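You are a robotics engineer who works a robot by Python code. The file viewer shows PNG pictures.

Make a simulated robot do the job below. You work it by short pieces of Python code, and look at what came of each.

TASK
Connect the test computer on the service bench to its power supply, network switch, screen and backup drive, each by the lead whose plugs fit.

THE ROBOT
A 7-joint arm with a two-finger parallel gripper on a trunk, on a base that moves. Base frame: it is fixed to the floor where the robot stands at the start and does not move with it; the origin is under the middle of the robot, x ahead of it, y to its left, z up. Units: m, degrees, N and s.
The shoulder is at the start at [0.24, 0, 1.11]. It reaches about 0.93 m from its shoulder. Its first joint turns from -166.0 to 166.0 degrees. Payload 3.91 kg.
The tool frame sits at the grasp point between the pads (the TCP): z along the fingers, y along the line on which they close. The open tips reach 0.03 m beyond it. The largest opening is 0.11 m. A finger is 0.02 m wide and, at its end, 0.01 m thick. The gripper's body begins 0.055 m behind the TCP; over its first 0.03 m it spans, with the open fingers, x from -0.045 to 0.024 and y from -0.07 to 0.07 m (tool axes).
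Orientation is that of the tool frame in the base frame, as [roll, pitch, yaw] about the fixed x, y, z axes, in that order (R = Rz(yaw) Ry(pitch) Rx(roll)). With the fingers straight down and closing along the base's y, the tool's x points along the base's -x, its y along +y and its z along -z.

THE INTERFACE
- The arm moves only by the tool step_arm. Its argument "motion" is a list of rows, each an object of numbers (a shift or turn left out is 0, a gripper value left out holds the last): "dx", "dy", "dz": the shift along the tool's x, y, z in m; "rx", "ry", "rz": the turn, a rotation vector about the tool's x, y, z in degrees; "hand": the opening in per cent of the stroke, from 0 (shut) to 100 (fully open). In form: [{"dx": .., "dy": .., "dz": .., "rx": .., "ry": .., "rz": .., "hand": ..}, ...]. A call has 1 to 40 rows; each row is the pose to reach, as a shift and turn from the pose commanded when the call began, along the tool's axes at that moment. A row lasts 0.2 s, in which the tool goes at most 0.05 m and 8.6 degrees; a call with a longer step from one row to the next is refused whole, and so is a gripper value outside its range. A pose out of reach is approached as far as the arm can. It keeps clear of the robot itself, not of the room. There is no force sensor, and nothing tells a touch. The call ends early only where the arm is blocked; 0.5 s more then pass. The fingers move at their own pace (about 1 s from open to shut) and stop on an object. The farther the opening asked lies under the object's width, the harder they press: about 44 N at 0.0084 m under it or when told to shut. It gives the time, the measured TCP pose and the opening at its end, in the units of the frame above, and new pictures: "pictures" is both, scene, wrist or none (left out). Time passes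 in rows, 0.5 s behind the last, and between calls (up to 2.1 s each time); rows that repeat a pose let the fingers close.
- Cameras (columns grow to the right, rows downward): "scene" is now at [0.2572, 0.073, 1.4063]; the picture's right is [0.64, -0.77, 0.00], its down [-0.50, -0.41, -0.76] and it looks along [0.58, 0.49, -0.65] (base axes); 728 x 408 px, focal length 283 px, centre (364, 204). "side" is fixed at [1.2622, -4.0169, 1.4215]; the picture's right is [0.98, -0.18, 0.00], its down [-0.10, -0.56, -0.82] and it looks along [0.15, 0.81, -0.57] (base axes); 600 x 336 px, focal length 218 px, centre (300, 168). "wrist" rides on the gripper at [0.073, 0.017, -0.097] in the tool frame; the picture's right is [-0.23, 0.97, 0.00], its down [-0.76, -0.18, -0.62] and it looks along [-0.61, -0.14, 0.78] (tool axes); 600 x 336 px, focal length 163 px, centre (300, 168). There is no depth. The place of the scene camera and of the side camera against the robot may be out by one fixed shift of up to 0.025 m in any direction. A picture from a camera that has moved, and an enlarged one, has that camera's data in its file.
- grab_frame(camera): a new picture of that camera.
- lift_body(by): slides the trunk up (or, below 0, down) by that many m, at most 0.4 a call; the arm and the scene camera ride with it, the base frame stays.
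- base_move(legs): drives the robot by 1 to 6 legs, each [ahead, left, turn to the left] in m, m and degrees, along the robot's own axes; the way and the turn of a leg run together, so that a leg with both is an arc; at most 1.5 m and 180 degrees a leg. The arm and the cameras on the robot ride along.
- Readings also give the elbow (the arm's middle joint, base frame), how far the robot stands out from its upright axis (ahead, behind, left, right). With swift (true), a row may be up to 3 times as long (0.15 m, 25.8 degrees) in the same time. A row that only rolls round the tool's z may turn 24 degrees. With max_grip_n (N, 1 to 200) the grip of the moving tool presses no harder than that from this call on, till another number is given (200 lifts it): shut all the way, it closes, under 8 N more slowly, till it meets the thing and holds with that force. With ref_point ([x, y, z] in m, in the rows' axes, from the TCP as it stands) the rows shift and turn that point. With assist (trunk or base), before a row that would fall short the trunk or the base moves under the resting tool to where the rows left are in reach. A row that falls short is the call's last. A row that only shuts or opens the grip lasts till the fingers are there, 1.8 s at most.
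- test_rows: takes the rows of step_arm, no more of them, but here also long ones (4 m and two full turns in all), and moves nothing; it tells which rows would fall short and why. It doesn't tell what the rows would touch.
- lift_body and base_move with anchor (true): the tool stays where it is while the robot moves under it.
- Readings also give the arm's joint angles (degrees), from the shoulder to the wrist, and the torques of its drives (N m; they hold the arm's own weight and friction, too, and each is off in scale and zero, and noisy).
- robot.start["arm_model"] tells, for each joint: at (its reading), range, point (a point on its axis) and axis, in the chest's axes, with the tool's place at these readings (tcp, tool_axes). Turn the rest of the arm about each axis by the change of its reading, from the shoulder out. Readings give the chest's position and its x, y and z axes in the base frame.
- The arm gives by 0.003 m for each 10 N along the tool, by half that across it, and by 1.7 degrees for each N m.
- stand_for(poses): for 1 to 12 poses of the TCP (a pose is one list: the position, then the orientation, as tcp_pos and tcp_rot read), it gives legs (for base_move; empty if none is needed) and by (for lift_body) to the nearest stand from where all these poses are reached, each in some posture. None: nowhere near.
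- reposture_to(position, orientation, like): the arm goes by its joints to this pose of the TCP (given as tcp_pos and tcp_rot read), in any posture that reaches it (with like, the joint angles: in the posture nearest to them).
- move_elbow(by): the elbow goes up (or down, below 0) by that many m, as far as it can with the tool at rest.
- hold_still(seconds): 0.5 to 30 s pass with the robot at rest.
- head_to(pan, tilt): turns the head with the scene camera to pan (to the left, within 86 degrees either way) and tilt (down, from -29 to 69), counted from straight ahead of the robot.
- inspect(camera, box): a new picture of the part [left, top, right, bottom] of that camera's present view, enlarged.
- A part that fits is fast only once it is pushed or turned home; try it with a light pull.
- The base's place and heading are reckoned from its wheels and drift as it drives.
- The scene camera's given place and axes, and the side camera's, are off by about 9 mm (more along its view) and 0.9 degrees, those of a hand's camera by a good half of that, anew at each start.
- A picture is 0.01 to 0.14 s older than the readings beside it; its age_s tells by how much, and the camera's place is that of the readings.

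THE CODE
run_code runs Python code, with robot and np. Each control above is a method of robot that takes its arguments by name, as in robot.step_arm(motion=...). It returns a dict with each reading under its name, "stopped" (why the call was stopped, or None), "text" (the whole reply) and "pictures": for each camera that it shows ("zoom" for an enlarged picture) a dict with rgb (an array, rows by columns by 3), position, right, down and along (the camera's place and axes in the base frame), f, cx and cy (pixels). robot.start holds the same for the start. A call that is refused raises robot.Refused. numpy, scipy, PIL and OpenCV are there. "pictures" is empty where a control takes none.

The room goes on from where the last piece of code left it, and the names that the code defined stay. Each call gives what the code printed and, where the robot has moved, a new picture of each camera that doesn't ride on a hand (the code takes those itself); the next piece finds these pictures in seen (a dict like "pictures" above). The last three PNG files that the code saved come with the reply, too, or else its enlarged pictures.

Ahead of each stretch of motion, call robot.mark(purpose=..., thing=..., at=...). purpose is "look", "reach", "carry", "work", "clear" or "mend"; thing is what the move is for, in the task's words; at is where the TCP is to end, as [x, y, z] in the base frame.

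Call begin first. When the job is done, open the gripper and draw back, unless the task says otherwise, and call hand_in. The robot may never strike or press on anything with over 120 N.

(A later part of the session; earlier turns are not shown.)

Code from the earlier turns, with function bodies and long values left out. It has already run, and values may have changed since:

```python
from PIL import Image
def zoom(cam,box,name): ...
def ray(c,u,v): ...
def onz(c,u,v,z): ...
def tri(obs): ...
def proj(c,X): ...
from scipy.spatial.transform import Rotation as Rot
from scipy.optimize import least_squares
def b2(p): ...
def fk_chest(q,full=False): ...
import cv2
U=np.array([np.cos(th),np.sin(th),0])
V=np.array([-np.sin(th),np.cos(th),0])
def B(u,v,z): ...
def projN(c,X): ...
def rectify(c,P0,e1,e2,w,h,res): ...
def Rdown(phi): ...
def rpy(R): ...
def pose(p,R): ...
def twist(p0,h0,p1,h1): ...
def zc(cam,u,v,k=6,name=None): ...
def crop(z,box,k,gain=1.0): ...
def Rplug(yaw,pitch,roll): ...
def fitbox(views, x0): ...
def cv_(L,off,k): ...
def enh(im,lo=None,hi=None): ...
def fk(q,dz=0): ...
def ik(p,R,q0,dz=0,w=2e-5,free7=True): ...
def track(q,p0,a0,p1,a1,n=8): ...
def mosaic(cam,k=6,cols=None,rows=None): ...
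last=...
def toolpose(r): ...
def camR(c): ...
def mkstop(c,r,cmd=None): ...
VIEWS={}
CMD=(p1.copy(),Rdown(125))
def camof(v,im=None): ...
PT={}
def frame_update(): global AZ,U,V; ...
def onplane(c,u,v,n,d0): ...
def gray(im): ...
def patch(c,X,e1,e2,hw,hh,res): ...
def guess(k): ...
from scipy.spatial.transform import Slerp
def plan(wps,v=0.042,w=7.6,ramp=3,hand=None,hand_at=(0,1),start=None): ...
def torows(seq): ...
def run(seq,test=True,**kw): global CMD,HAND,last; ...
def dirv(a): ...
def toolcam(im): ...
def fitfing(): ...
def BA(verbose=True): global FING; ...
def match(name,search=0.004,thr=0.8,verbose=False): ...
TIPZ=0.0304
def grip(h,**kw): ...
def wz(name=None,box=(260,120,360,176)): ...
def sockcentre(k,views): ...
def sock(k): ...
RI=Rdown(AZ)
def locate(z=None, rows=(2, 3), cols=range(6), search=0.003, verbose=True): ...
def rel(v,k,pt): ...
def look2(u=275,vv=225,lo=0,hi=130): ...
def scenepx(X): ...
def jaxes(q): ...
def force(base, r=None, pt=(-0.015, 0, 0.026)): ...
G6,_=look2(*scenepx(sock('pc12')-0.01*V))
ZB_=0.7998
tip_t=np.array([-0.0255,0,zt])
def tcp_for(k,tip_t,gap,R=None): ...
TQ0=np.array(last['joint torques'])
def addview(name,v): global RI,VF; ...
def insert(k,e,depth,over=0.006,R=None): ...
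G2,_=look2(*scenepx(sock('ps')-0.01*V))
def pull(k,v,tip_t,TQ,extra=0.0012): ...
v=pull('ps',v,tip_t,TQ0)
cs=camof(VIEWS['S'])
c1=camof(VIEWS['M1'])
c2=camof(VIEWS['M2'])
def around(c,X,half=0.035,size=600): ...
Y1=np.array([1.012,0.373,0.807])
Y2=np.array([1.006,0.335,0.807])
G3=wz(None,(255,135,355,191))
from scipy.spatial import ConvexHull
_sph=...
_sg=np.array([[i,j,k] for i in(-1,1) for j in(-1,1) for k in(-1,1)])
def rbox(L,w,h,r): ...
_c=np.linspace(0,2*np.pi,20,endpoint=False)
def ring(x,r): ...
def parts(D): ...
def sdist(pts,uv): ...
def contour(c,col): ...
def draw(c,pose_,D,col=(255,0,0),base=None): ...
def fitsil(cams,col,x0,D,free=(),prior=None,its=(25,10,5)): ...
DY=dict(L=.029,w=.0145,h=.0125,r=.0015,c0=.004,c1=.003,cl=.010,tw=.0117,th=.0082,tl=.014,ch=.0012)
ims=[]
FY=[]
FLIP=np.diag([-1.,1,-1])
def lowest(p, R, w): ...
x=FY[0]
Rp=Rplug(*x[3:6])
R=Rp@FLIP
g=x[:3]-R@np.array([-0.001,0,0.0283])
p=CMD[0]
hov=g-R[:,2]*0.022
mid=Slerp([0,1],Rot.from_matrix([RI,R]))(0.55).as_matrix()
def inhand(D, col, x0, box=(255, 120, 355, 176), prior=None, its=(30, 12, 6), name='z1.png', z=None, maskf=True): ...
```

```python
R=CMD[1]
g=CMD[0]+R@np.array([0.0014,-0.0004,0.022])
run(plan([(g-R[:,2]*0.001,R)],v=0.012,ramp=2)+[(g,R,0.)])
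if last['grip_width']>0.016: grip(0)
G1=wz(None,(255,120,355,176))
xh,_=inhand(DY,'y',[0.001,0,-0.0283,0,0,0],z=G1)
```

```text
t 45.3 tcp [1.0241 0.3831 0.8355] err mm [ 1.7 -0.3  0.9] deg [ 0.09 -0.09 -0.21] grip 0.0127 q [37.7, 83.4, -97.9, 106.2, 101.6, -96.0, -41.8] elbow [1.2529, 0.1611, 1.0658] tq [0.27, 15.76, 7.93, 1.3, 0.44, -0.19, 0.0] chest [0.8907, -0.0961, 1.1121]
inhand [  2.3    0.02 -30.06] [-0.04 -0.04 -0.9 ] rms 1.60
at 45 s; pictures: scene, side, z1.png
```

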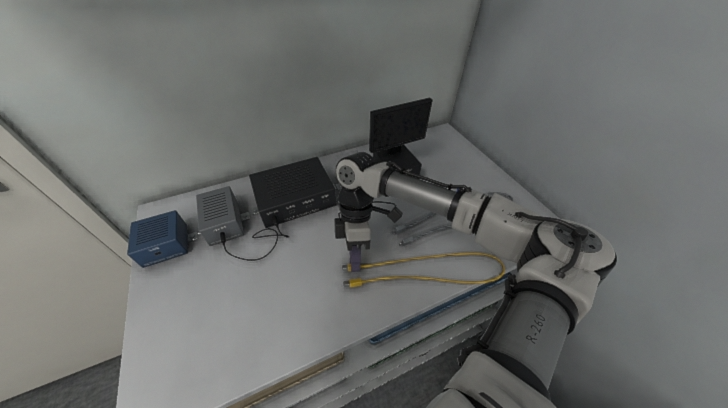

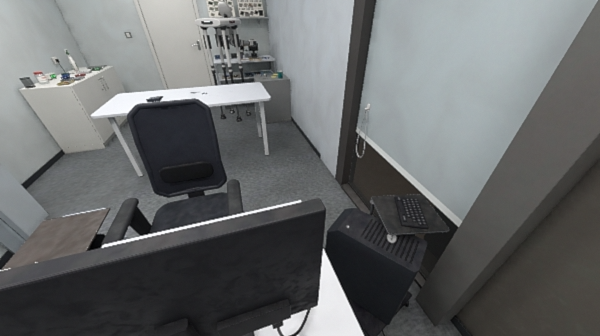

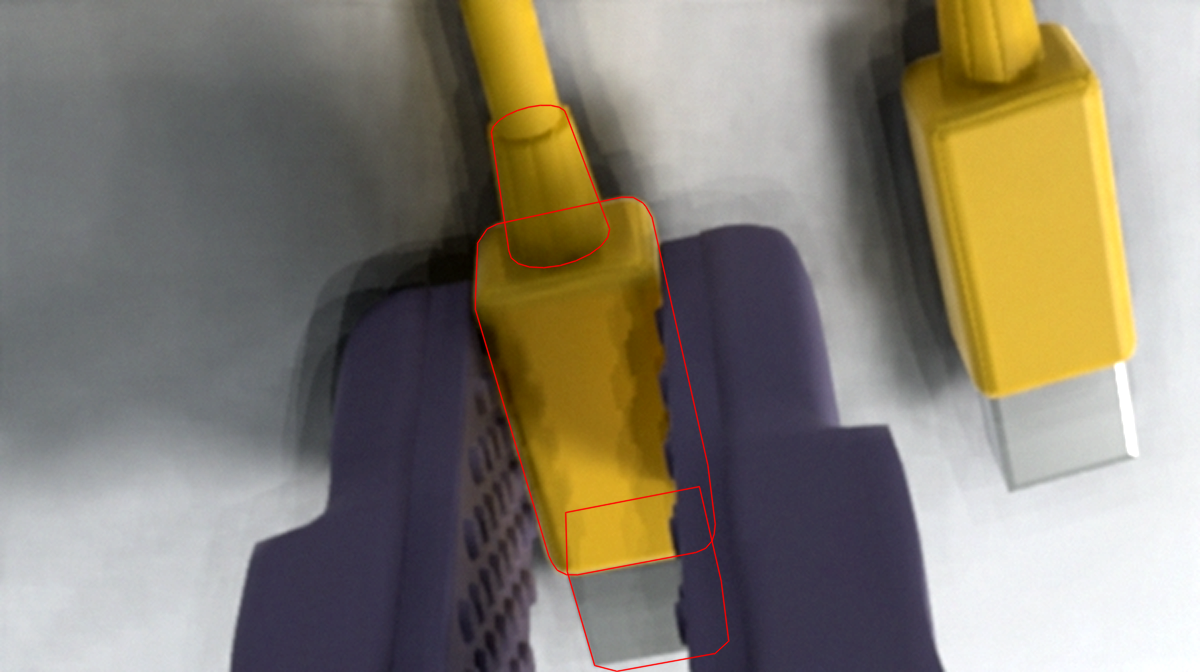

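```python
vg=locate(rows=(0,1,2,3),cols=range(0,3))
def scene_at(X,half=0.035):
    z=zc('scene',*scenepx(X));return around(camof(VIEWS['S'],z),X,half)
def fingmask(c,k=17):
    im=c['rgb'].astype(np.float32);fing=cv2.GaussianBlur(np.minimum(im[...,0],im[...,2])-im[...,1],(0,0),3)>2.0
    c['mask']=cv2.dilate(fing.astype(np.uint8),np.ones((k,k)))==0;return c
def up2(c):
    c=dict(c);c['rgb']=cv2.resize(c['rgb'],None,fx=2,fy=2,interpolation=cv2.INTER_CUBIC);c['f']*=2;c['cx']*=2;c['cy']*=2;return c
def ypr(R): return Rot.from_matrix(R).as_euler('ZYX',degrees=True)
def inhand2(v,G,D,col,c0,its=(20,10,5),mk=17):
    Rt=v['R']@FLIP;C0=v['p']+Rt@np.array(c0)
    cw=fingmask(up2(camof(v,G)),mk);cs_=fingmask(scene_at(C0),mk)
    x,(C,R,Dx),rms=fitsil([cw,cs_],col,np.r_[C0,ypr(Rt)],D,its=its)
    a=draw(cw,(C,R),D)[36:636,300:900];b=draw(cs_,(C,R),D)
    Image.fromarray(np.hstack([a,b])).save('z1.png')
    ch=Rt.T@(C-v['p']);Rh=Rt.T@R;print('in hand',np.round(ch*1e3,2),np.round(ypr(Rh),2),'rms %.2f'%rms,'world',x)
    return ch,Rh
ch,Rh=inhand2(vg,G1,DY,'y',[0.001,0,-0.0283])
```

```text
few features []
in hand [  2.32   0.02 -30.07] [-0.02  0.06 -0.68] rms 1.44 world [  1.0167   0.3726   0.8082 170.9715  -4.6767  22.1303]
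at 45 s; pictures: z1.png
```

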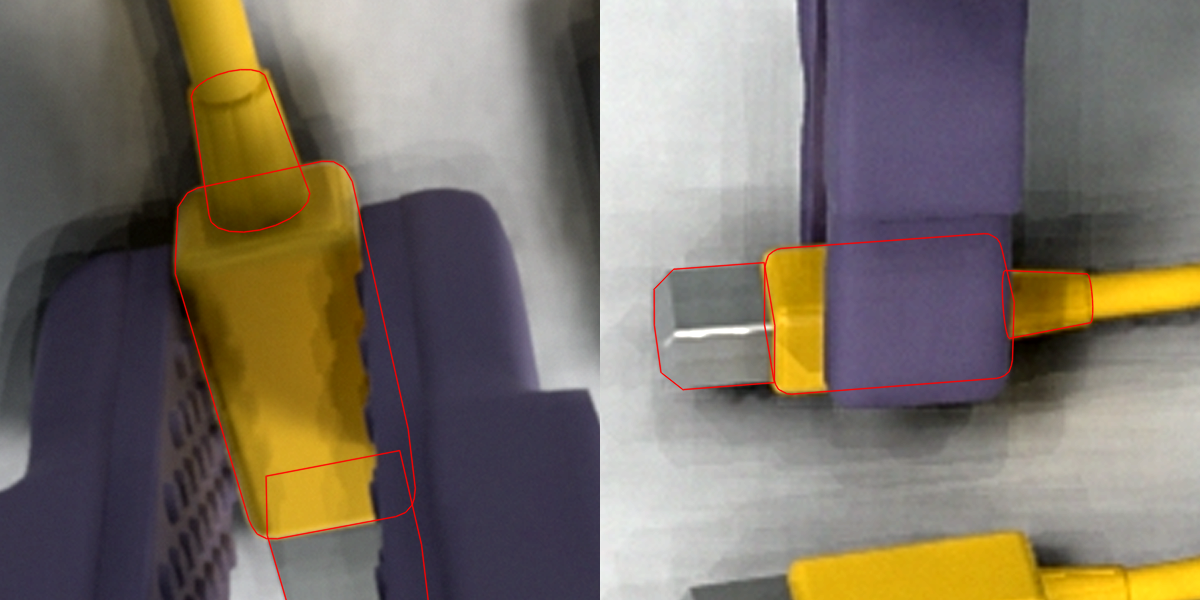

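```python
def drawfing(c,v,w,im=None):
    im=enh(c['rgb']) if im is None else im
    for sy in(-1,1):
        for y in (w/2+0.0007,w/2+0.0037):
            P=np.array([[-.0095,sy*y,0.0],[-.0095,sy*y,TIPZ],[.0095,sy*y,TIPZ],[.0095,sy*y,0.0]])
            uv=projN(c,v['p']+P@v['R'].T);cv2.polylines(im,[np.round((uv-.5)*16).astype(np.int32)],False,(0,255,0),1,cv2.LINE_AA,4)
    return im
C0=vg['p']+vg['R']@FLIP@ch
z=zc('scene',*scenepx(C0));c=around(camof(VIEWS['S'],z),C0,0.03,900)
Image.fromarray(drawfing(c,vg,0.0127)).save('z1.png');print(vg['raw'])
```

```text
[array([1.0241, 0.3831, 0.8355]), array([1.0228, 0.3836, 0.8367]), array([1.0224, 0.3834, 0.8346])]
at 45 s; pictures: z1.png
```

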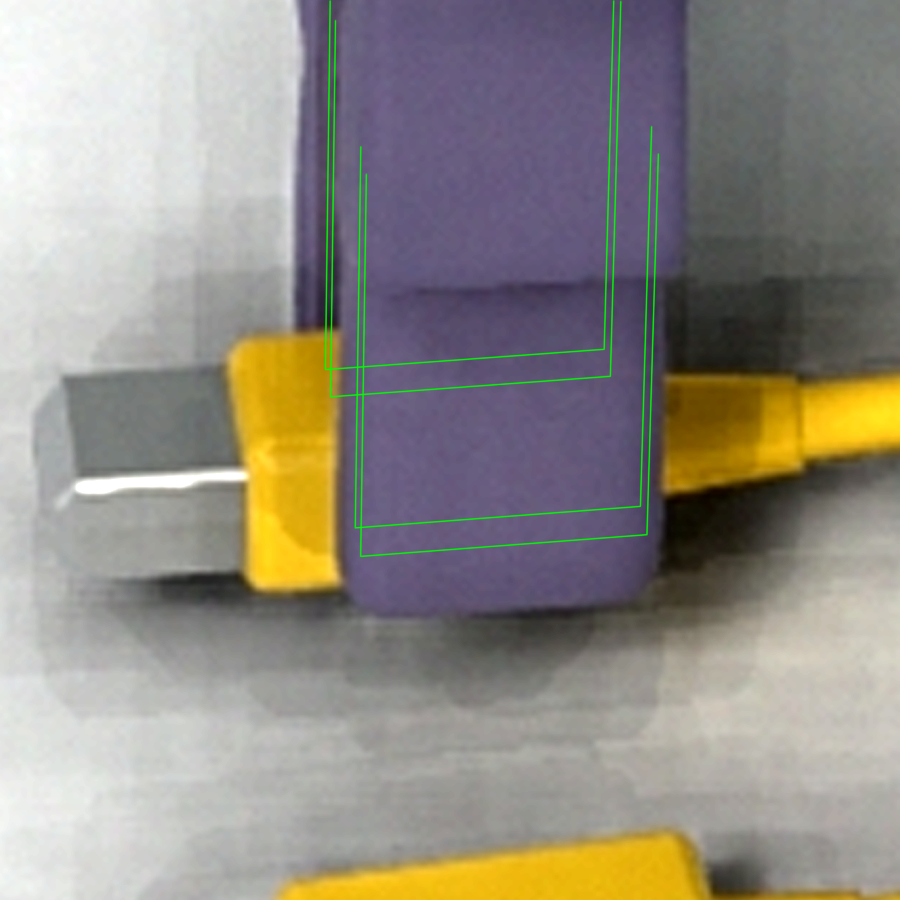

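```python
ch=np.array([0.00205,0,-0.02975]);tip_t=FLIP@(ch+[DY['L']/2+DY['tl'],0,0]);print(tip_t)
pre=tcp_for('pcLAN',tip_t,0.004)+U*0.0005
p=CMD[0];R=CMD[1]
sl=Slerp([0,1],Rot.from_matrix([R,RI]))
robot.mark(purpose='carry',thing='network lead plug to the test computer',at=pre.tolist())
run(plan([(p+[-0.004,0.003,0.025],sl(.1).as_matrix()),(np.array([0.95,0.445,0.895]),sl(.6).as_matrix()),(pre-V*0.022+[0,0,0.008],sl(.98).as_matrix()),(pre,RI)],v=0.035,w=7.5))
TQ0=np.array(last['joint torques'])
v=locate();print(rel(v,'pcLAN',tip_t)*1e3)
G2=wz(None,(255,120,355,176));xh,_=inhand(DY,'y',np.r_[ch,0,0,0],z=G2,name='z2.png')
G3,_=look2(*scenepx(sock('pcLAN')-0.015*V),hi=180)
```

```text
[-0.029   0.      0.0297]
t 48.6 tcp [0.9067 0.5273 0.8642] err mm [-0.4 -0.2 -0.8] deg [ 0.1   0.01 -0.18] grip 0.0126 q [14.4, 92.2, -97.4, 95.2, 91.5, -82.4, 43.8] elbow [1.1633, 0.2738, 1.1152] tq [0.54, 18.01, 9.62, 0.18, 0.04, 0.0, 0.03] chest [0.8899, -0.0949, 1.1069]
locate n 12 rms 0.19 p-cmd UVZ mm [-1.12 -0.51  0.18] rot UVZ [ 0.08 -0.05 -0.17]
[-0.5103 -4.4631  0.2244]
inhand [  2.81   0.1  -30.65] [ 0.75 -1.81 -2.43] rms 1.32
at 49 s; pictures: scene, side, z2.png, z1.png
```

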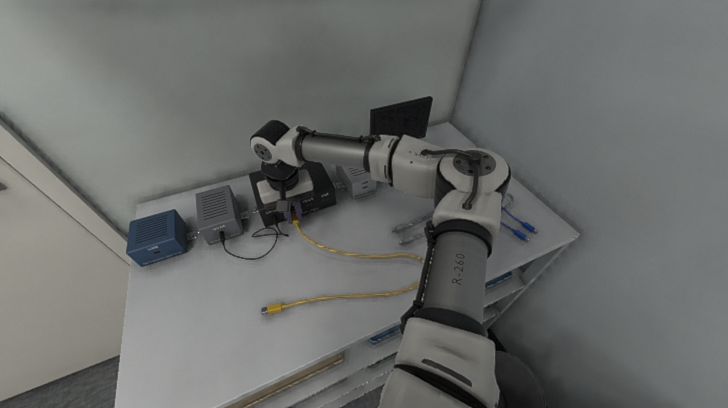

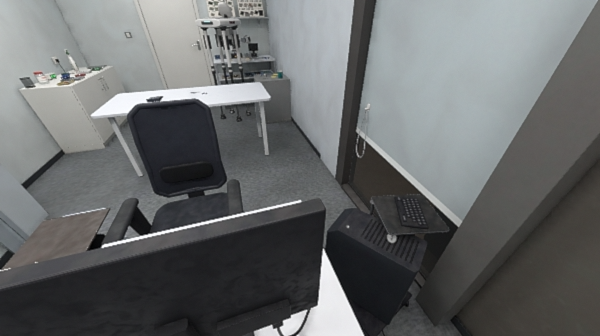

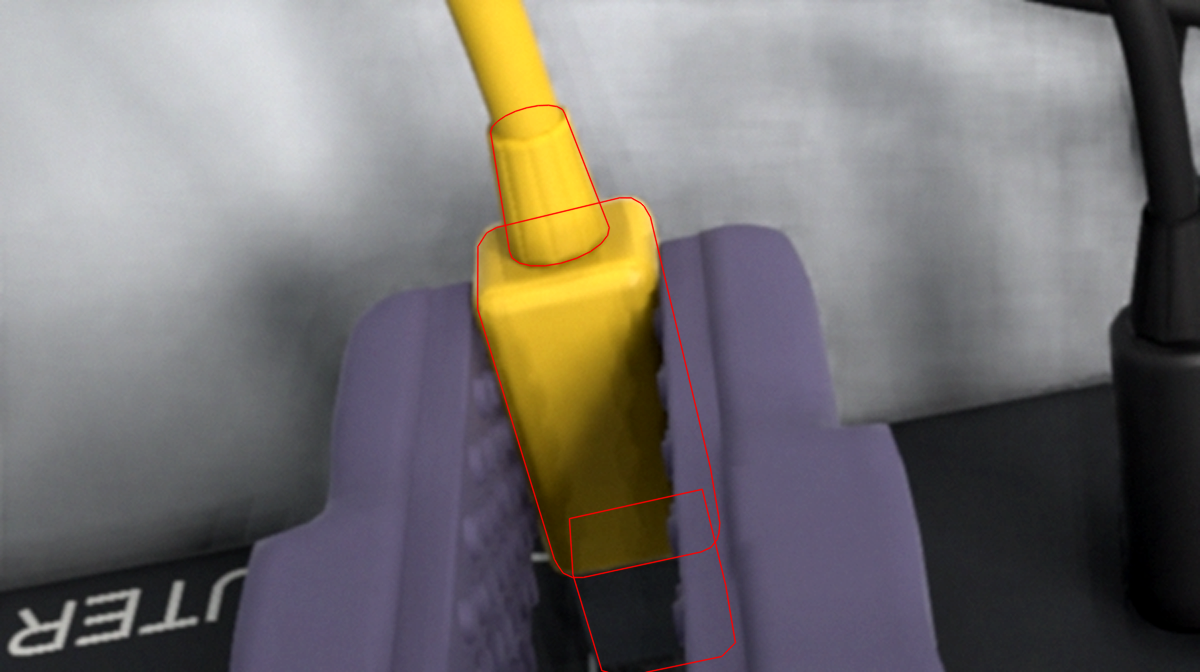

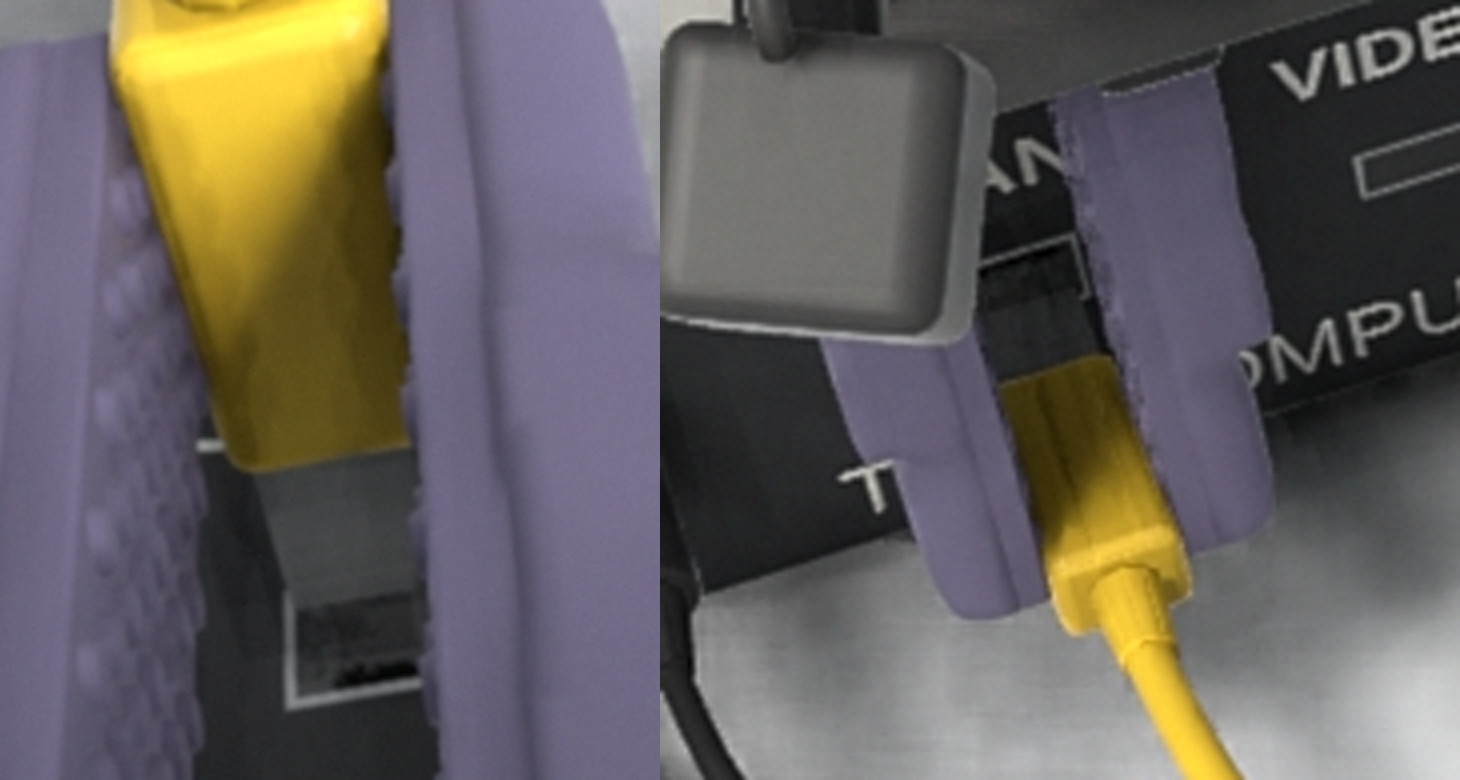

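```python
e=rel(v,'pcLAN',tip_t)
robot.mark(purpose='work',thing='network lead plug into the test computer',at=(CMD[0]+V*0.0185).tolist())
insert('pcLAN',e,0.0138,over=0.006);print(force(TQ0))
v=locate();print(rel(v,'pcLAN',tip_t)*1e3)
G3,_=look2(*scenepx(sock('pcLAN')-0.015*V),hi=180)
```

```text
t 50.5 tcp [0.9048 0.5453 0.8664] err mm [ 0.4 -6.3  1.6] deg [-0.98 -0.23  0.02] grip 0.0126 q [11.4, 91.8, -97.6, 89.4, 92.5, -83.3, 40.8] elbow [1.147, 0.2862, 1.1159] tq [-1.48, 20.43, 12.25, -3.74, -2.24, 2.99, -0.06] chest [0.8897, -0.0975, 1.1089]
[-1.  16.4 -1.7]
locate n 13 rms 0.22 p-cmd UVZ mm [-0.86 -6.43  0.79] rot UVZ [-1.03 -0.11 -0.11]
[ 0.2678 13.2964  0.0423]
at 51 s; pictures: scene, side, z1.png
```

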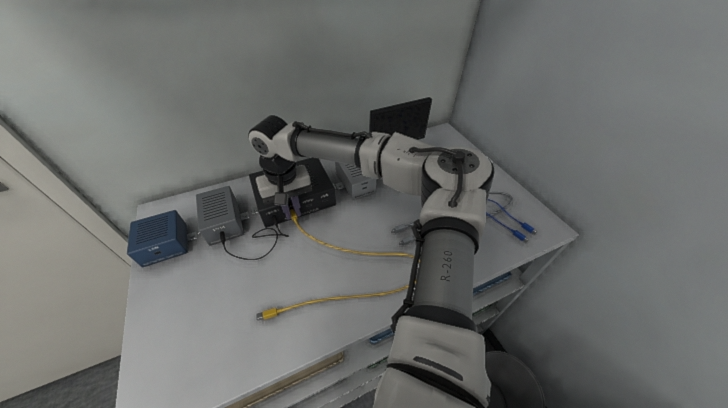

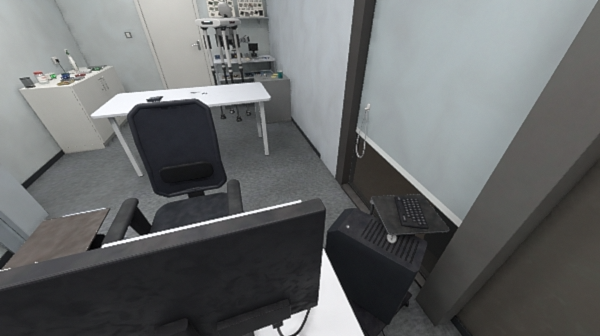

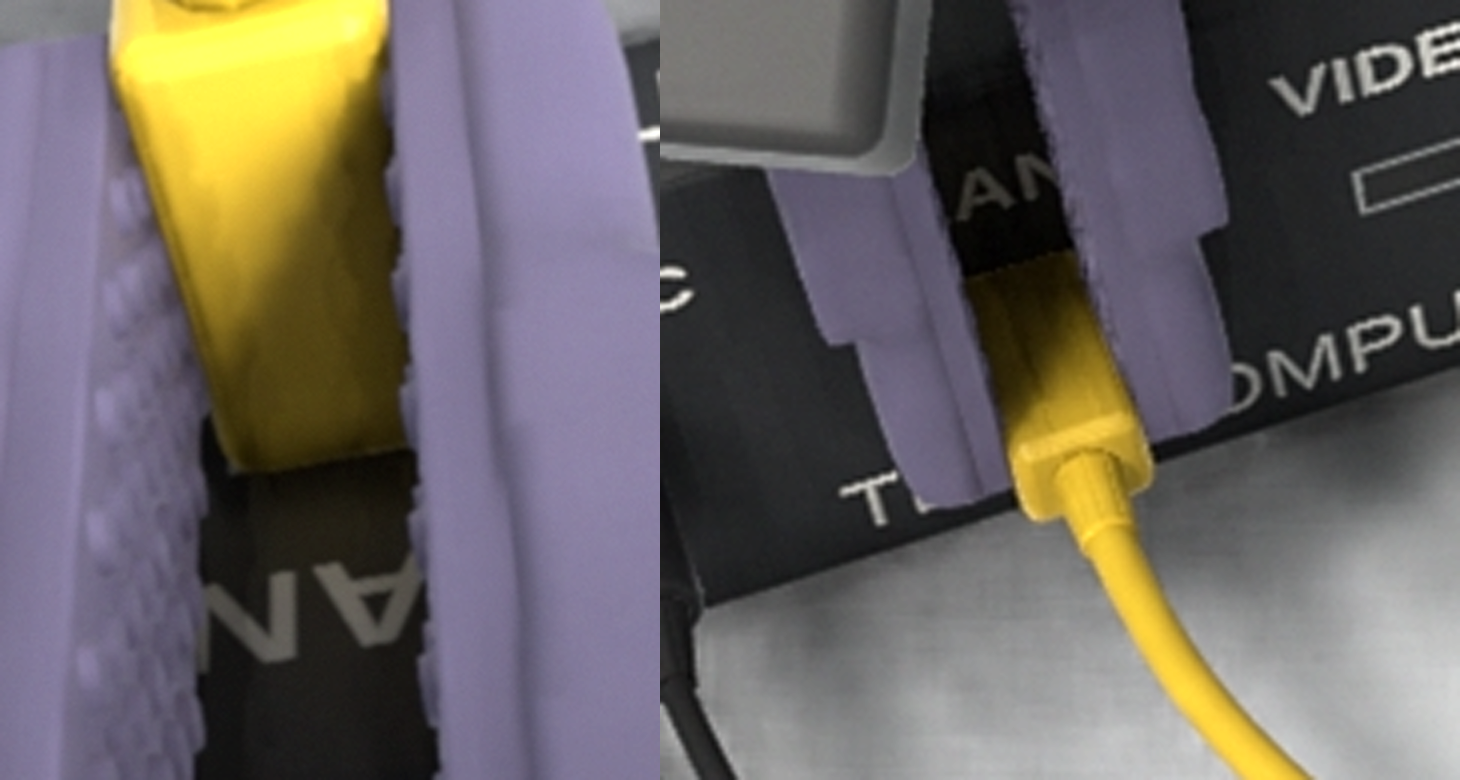

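```python
run(plan([(CMD[0]+V*0.0022,RI)],v=0.003,ramp=1));print(force(TQ0))
v=locate();print(rel(v,'pcLAN',tip_t)*1e3)
v=pull('pcLAN',v,tip_t,TQ0,extra=0.0015)
def scene_view(tiles):
    # mosaic of the given (col,row) tiles with the camera pose refitted to the scene model
    out=np.zeros((408*6,728*6,3),np.uint8)
    for i,j in tiles:
        z=robot.inspect(camera='scene',box=[728*i/6,68*j,728*(i+1)/6,68*(j+1)])['pictures']['zoom']
        s=1698.6/z['f'];A=np.array([[s,0,2184-728*i-s*(z['cx']-.5)-.5],[0,s,1224-408*j-s*(z['cy']-.5)-.5]])
        out[j*408:(j+1)*408,i*728:(i+1)*728]=cv2.warpAffine(z['rgb'],A,(728,408),flags=cv2.INTER_CUBIC,borderMode=cv2.BORDER_REPLICATE)
    S=VIEWS['S'];im=dict(rgb=out,f=1698.6,cx=2184.,cy=1224.)
    v=dict(kind='scene',im=im,p0=S['p'].copy(),R0=S['R'].copy(),p=S['p'].copy(),R=S['R'].copy(),obs={});VIEWS['_']=v
    match('_',search=0.006,thr=0.9);del VIEWS['_']
    ks=[k for k in v['obs'] if k in PT]
    if len(ks)>=3:
        X=np.array([PT[k] for k in ks]);uv=np.array([v['obs'][k][0] for k in ks])
        def res(x):
            v['p']=v['p0']+x[:3];v['R']=v['R0']@Rot.from_rotvec(x[3:]).as_matrix()
            return np.r_[x[:3]/np.array([.0005,.0005,.004]),x[3:]/np.radians(.03),(projN(camof(v),X)-uv).ravel()/0.3]
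        s=least_squares(res,np.zeros(6),x_scale=1e-3,loss='soft_l1');res(s.x)
        print('scene n',len(ks),np.round(s.x[:3]*1e3,2),np.round(np.degrees(s.x[3:]),3),'rms %.2f'%np.sqrt(((projN(camof(v),X)-uv)**2).mean()))
    else: print('scene: few features')
    return camof(v)
cs2=scene_view([(1,2),(1,3),(2,2),(2,3),(2,4),(1,4),(3,2)])
Yb=onz(cs2,269*6,313*6,0.808);print(Yb)
Image.fromarray(enh(around(cs2,Yb,0.04,900)['rgb'])).save('z1.png')
```

```text
t 50.9 tcp [0.9048 0.5455 0.8665] err mm [ 0.7 -8.3  1.7] deg [-1.47 -0.3  -0.08] grip 0.0126 q [11.2, 91.7, -97.6, 89.0, 92.8, -83.6, 40.6] elbow [1.1483, 0.2869, 1.116] tq [-1.25, 21.39, 13.4, -5.19, -3.18, 3.79, -0.03] chest [0.8896, -0.0977, 1.109]
[-0.1 21.7 -1.5]
few features []
[ 0.8153 16.3838 -0.4393]
t 51.5 tcp [0.9047 0.545  0.8662] err mm [-0.3 -2.   1.4] deg [-0.46 -0.36 -0.08] grip 0.0126 q [11.9, 91.8, -97.5, 90.2, 92.0, -83.0, 41.4] elbow [1.1487, 0.2873, 1.1137] tq [-0.17, 19.39, 10.63, -1.3, -0.85, 1.29, 0.02] chest [0.8905, -0.0954, 1.1089]
force [-0.7  6.8 -0.5]
locate n 13 rms 0.23 p-cmd UVZ mm [-0.91 -2.1   0.55] rot UVZ [-0.39 -0.16 -0.16]
before [ 0.8153 16.3838 -0.4393] after [ 0.2619 13.3278  0.1344]
scene n 23 [-0.35  0.01 -0.61] [ 0.013  0.003 -0.014] rms 0.14
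[0.8206 0.3201 0.808 ]
at 52 s; pictures: scene, side, z1.png
```

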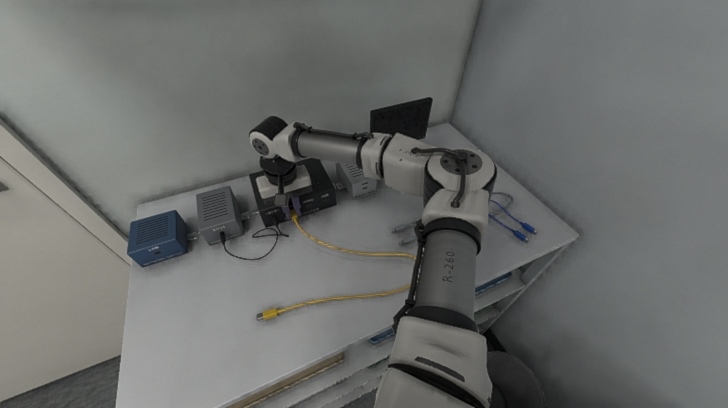

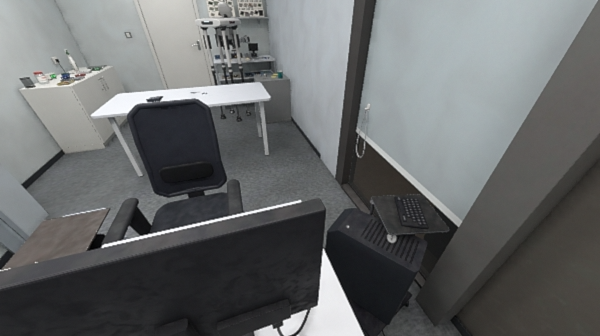

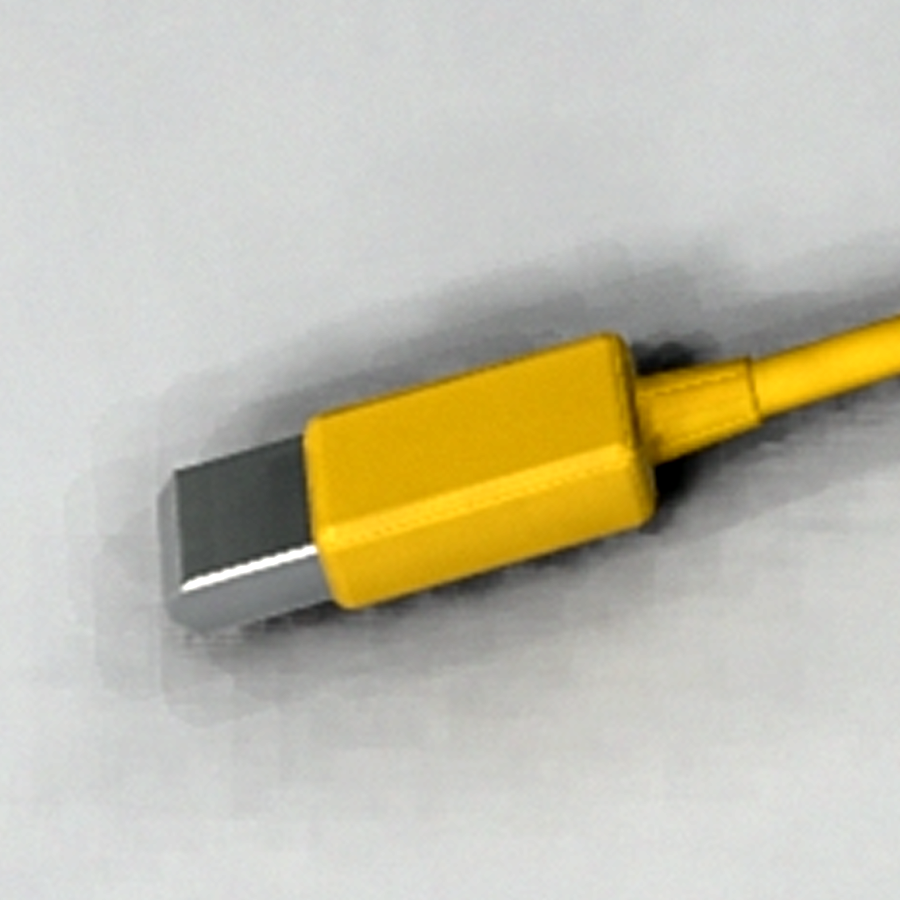

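```python
_mk=mkstop
def mkstop(c,r,cmd=None):
    if cmd is not None and np.linalg.norm(np.array(r['tcp_pos'])-cmd[0])>0.003: cmd=None
    return _mk(c,r,cmd)
v=pull('pcLAN',v,tip_t,TQ0,extra=0.0015)
def onbench(D):
    def pr(x):
        b=parts(D)[0]@Rplug(*x[3:6]).T
        return np.array([(x[2]+b[:,2].min()-(ZB_+0.0002))/0.00003,(x[4]+2)/1.0])
    return pr
def fitlying(cams,col,D,X,yaw,roll,its=(60,30,12,6),name='z1.png',pitch=-2):
    cc=[around(c,X,0.035,600) for c in cams]
    x,(C,R,Dx),rms=fitsil(cc,col,np.r_[X,yaw,pitch,roll],D,prior=onbench(D),its=its)
    Image.fromarray(np.hstack([draw(c,(C,R),D) for c in cc])).save(name);print('lying',x,'rms %.2f'%rms);return x
cs2=scene_view([(1,2),(1,3),(2,2),(2,3),(2,4),(1,4),(3,2)])
xY=fitlying([cs2],'y',DY,Yb+[0.002,0,0],180,5)
```

```text
t 52.0 tcp [0.9046 0.5448 0.8645] err mm [-0.9  1.4 -0.3] deg [ 0.11 -0.09 -0.18] grip 0.0126 q [12.3, 91.8, -97.4, 91.0, 91.5, -82.6, 41.8] elbow [1.151, 0.2845, 1.118] tq [0.03, 18.82, 9.77, 0.86, 0.52, 0.02, 0.01] chest [0.8888, -0.0954, 1.1082]
force [-1.5 -1.4  1.5]
locate n 13 rms 0.23 p-cmd UVZ mm [-0.88  1.21  0.37] rot UVZ [ 0.1  -0.09 -0.17]
before [ 0.2619 13.3278  0.1344] after [ 0.2662 13.2891  0.1953]
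scene n 22 [-0.37  0.28 -1.19] [ 0.015  0.002 -0.012] rms 0.09
lying [  0.8231   0.3175   0.8079 184.2546  -7.995    1.4619] rms 1.32
at 52 s; pictures: scene, side, z1.png
```

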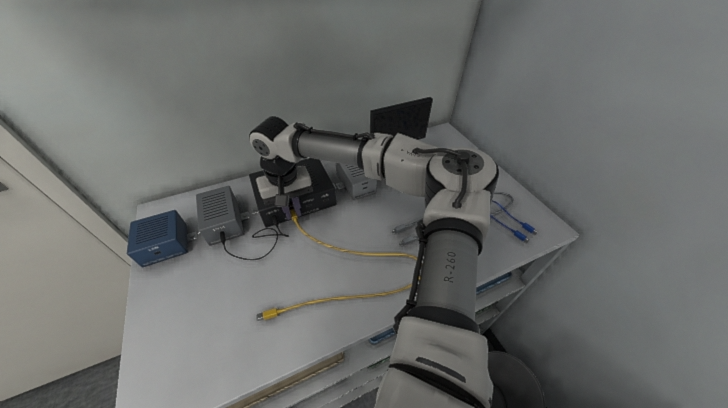

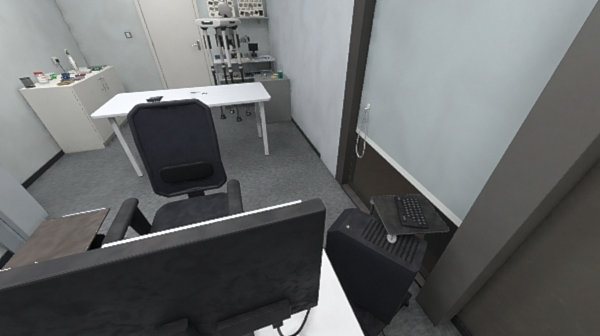

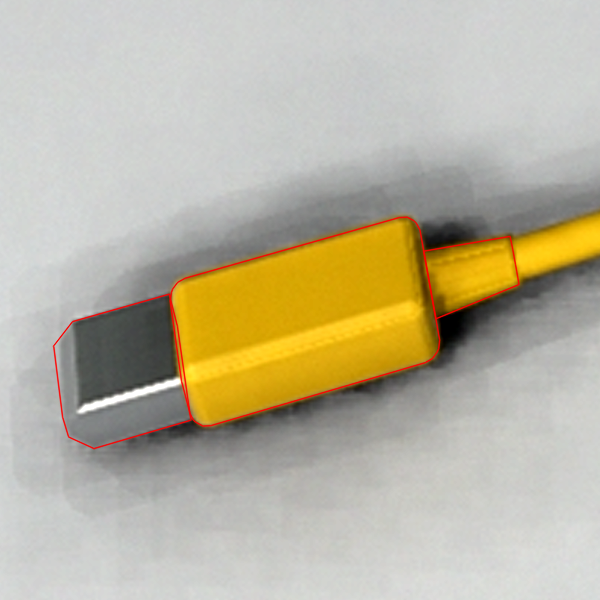

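```python
x=xY;R=Rplug(x[3],x[4],0)@FLIP
g=x[:3]-R@np.array([-0.0015,0,0.0258]);print(g,lowest(g,R,0.024))
robot.mark(purpose='clear',thing='network lead plug in the test computer',at=(CMD[0]+[0,0,0.04]).tolist())
grip(23)
p=CMD[0];hov=g-R[:,2]*0.022
robot.mark(purpose='reach',thing='network lead, second plug',at=g.tolist())
sl=Slerp([0,1],Rot.from_matrix([RI,R]))
run(plan([(p-V*0.004+[0,0,0.032],RI),(np.array([0.875,0.42,0.912]),sl(.5).as_matrix()),(g-R[:,2]*0.045,sl(.98).as_matrix()),(hov,R)],v=0.04,w=7.5))
vg=locate(rows=(0,1,2,3),cols=range(0,3))
G0=wz(None,(255,108,355,164))
cs3=scene_view([(1,2),(1,3),(2,2),(2,3),(2,4),(1,4),(3,2)])
def fit2(cams,col,D,x0,its=(20,10,5),prior=None,half=0.035):
    cc=[fingmask(around(c,x0[:3],half,600)) for c in cams]
    x,(C,R,Dx),rms=fitsil(cc,col,np.array(x0),D,prior=prior,its=its)
    Image.fromarray(np.hstack([draw(c,(C,R),D) for c in cc])).save('z1.png');print('fit',x,'rms %.2f'%rms);return x
x=fit2([cs2,camof(vg,G0)],'y',DY,xY)
Rt=vg['R']@FLIP;print('in tool',Rt.T@(x[:3]-vg['p'])*1e3,ypr(Rt.T@Rplug(*x[3:6])))
```

```text
[0.8281 0.3179 0.8332] 0.8017491647959476
t 53.0 tcp [0.9049 0.5434 0.8646] err mm [-0.6 -0.  -0.2] deg [ 0.21 -0.07 -0.18] grip 0.0256 q [12.5, 91.8, -97.4, 91.4, 91.4, -82.5, 41.9] elbow [1.1515, 0.2842, 1.1143] tq [0.0, 18.59, 9.51, -0.3, 0.13, 0.01, -0.01] chest [0.8899, -0.0966, 1.1084]
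t 56.4 tcp [0.8311 0.319  0.8541] err mm [-0.1  0.9 -0.9] deg [-0.1  -0.   -0.04] grip 0.0256 q [24.4, 87.4, -99.9, 134.4, 83.1, -77.0, -13.3] elbow [1.2073, 0.2347, 1.0941] tq [0.53, 13.25, 8.16, 1.6, 0.19, 0.21, 0.02] chest [0.8888, -0.0958, 1.1192]
few features ['psT2', 'pc12L']
scene n 6 [ 0.94 -9.12  7.71] [-0.028  0.033  0.207] rms 1.13
fit [  0.8232   0.3176   0.8075 182.2173  -3.0114   7.0322] rms 1.25
in tool [  1.189    0.1695 -47.1593] [-2.0265  4.9857  6.6143]
at 56 s; pictures: scene, side, z1.png
```

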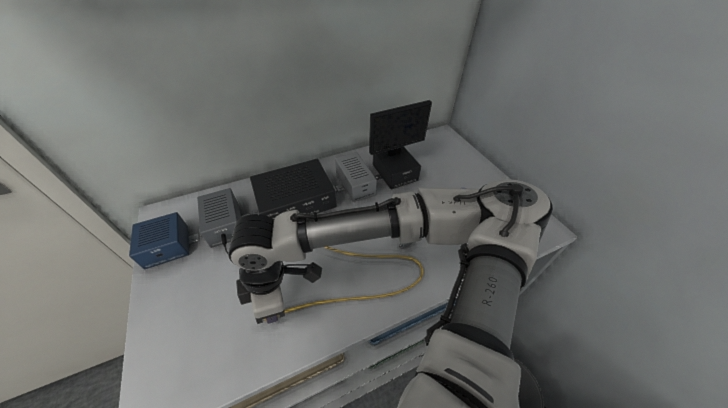

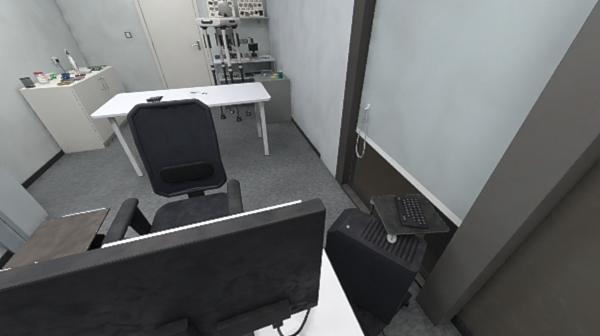

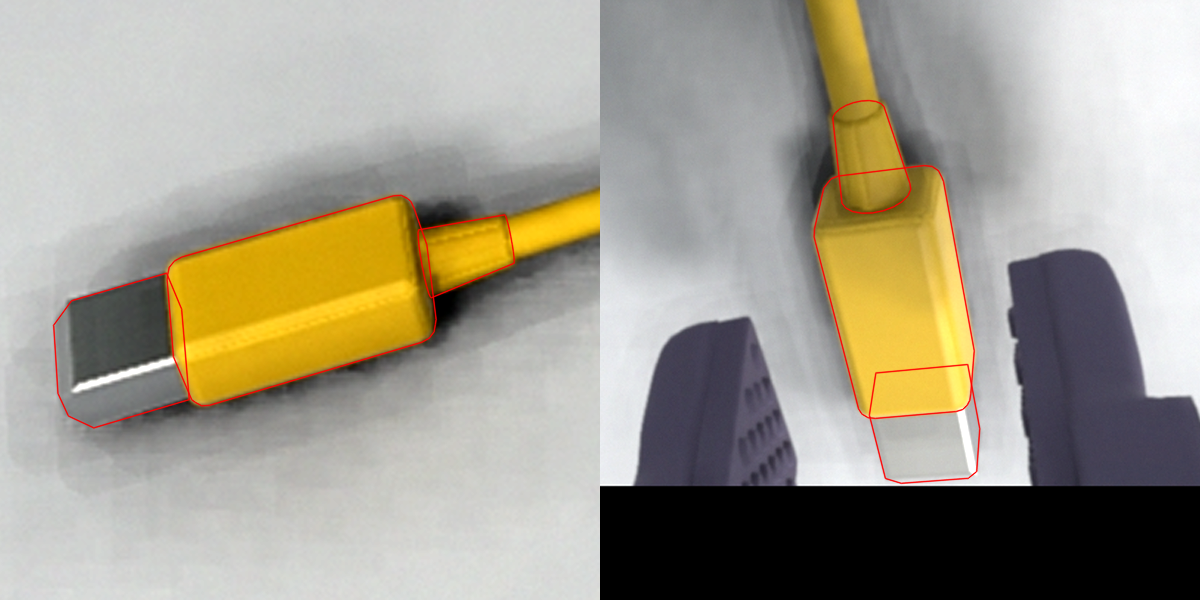

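```python
def lowest(p,R,w):
    return min((p+R@np.array([sx*0.0095,sy*y,TIPZ]))[2] for sx in(-1,1) for sy in(-1,1) for y in (w/2,w/2+0.010))
R=Rplug(*x[3:6])@FLIP;off=CMD[0]-vg['p']
g=x[:3]-R@np.array([-0.0015,0,0.0263])+off;print(g,off,lowest(g-off,R,0.0256))
run(plan([(g-R[:,2]*0.008,R),(g,R)],v=0.012,w=4,ramp=2))
G0=wz(None,(255,120,355,176));x0h,_=inhand(DY,'y',[0.0015,0,-0.0263,0,0,0],z=G0,name='z2.png')
grip(0)
G1=wz(None,(255,120,355,176));xh,_=inhand(DY,'y',[0.0015,0,-0.0263,0,0,0],z=G1)
vg=mkstop(G1,last,CMD);Rt=vg['R']@FLIP;print('expected',Rt.T@(x[:3]-vg['p'])*1e3,ypr(Rt.T@Rplug(*x[3:6])))
```

```text
[0.8262 0.3206 0.8344] [ 0.0002 -0.0004  0.0009] 0.8000940481030694
t 57.6 tcp [0.8264 0.3212 0.8351] err mm [0.2 0.6 0.7] deg [0.33 0.   0.17] grip 0.0256 q [18.7, 86.8, -102.1, 128.3, 87.3, -81.0, -12.4] elbow [1.1839, 0.258, 1.0907] tq [0.76, 12.99, 7.93, 1.79, 0.14, 0.17, -0.03] chest [0.8888, -0.0959, 1.1192]
inhand [  1.76  -0.06 -27.74] [ 0.16 -0.55  1.31] rms 1.20
t 58.4 tcp [0.8264 0.3213 0.8349] err mm [0.2 0.7 0.5] deg [0.33 0.   0.17] grip 0.0127 q [18.7, 86.8, -102.1, 128.3, 87.3, -81.0, -12.4] elbow [1.1839, 0.258, 1.0907] tq [0.26, 13.57, 8.17, 1.54, 0.24, 0.1, 0.01] chest [0.8887, -0.0959, 1.1192]
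inhand [  2.38  -0.07 -28.82] [ 0.48 -4.47 -1.43] rms 2.15
expected [  1.3055  -0.2031 -27.4582] [-0.1969  0.0335  0.1951]
at 58 s; pictures: scene, side, z2.png, z1.png
```

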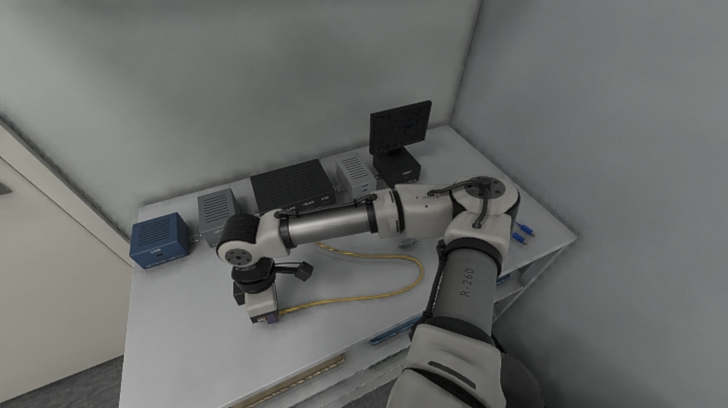

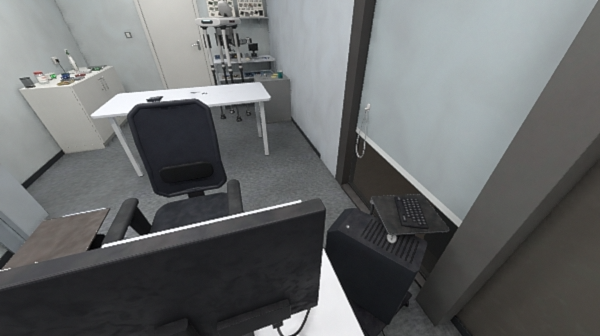

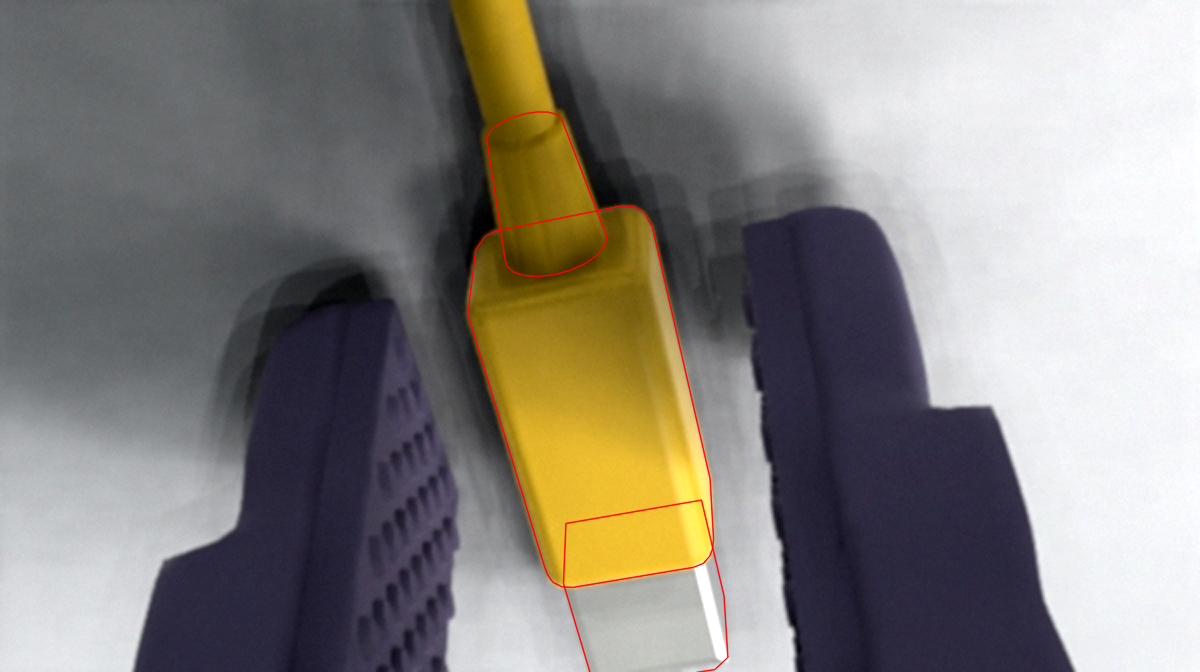

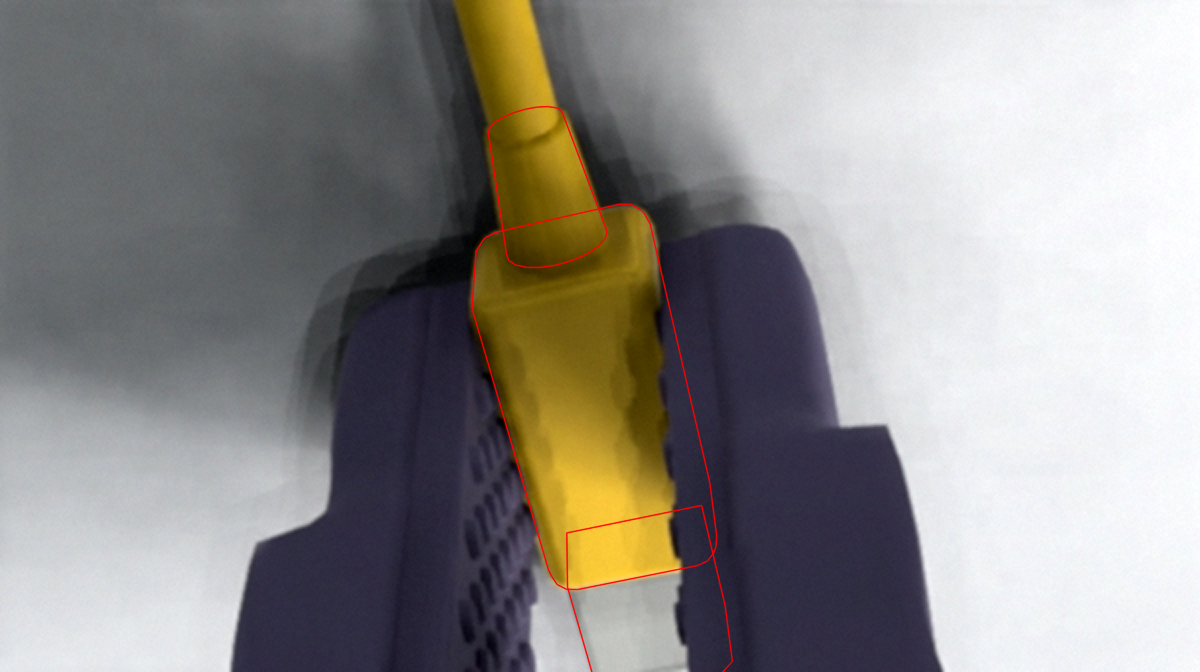

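```python
ch=np.array([0.0016,0,-0.0276]);tip_t=FLIP@(ch+[DY['L']/2+DY['tl'],0,0]);print(tip_t)
pre=tcp_for('sw',tip_t,0.004)+U*0.0003
p=CMD[0];R=CMD[1]
sl=Slerp([0,1],Rot.from_matrix([R,RI]))
robot.mark(purpose='carry',thing='network lead plug to the network switch',at=pre.tolist())
run(plan([(p+[-0.012,0.0,0.025],sl(.06).as_matrix()),(np.array([0.665,0.365,0.875]),sl(.55).as_matrix()),(pre-V*0.035+[0,0,0.003],sl(.97).as_matrix()),(pre,RI)],v=0.03,w=7.5))
TQ0=np.array(last['joint torques'])
v=locate();print(rel(v,'sw',tip_t)*1e3)
G2=wz(None,(255,120,355,176));xh,_=inhand(DY,'y',np.r_[ch,0,0,0],z=G2,name='z2.png')
G3,_=look2(*scenepx(sock('sw')-0.015*V),hi=180)
```

```text
[-0.0286  0.      0.0276]
t 61.8 tcp [0.5987 0.4874 0.8631] err mm [0.3 0.5 0.2] deg [ 0.01 -0.1   0.22] grip 0.0127 q [-24.9, 87.5, -95.1, 78.0, 88.5, -84.6, 65.9] elbow [0.9294, 0.3535, 1.1024] tq [0.54, 20.08, 9.15, 0.41, 0.04, 0.17, -0.02] chest [0.8895, -0.0951, 1.1225]
few features ['psL', 'psT1']
[-0.247  -3.0171 -0.0753]
inhand [  2.76  -0.14 -29.44] [ 0.49 -2.23 -1.88] rms 1.69
at 62 s; pictures: scene, side, z2.png, z1.png
```

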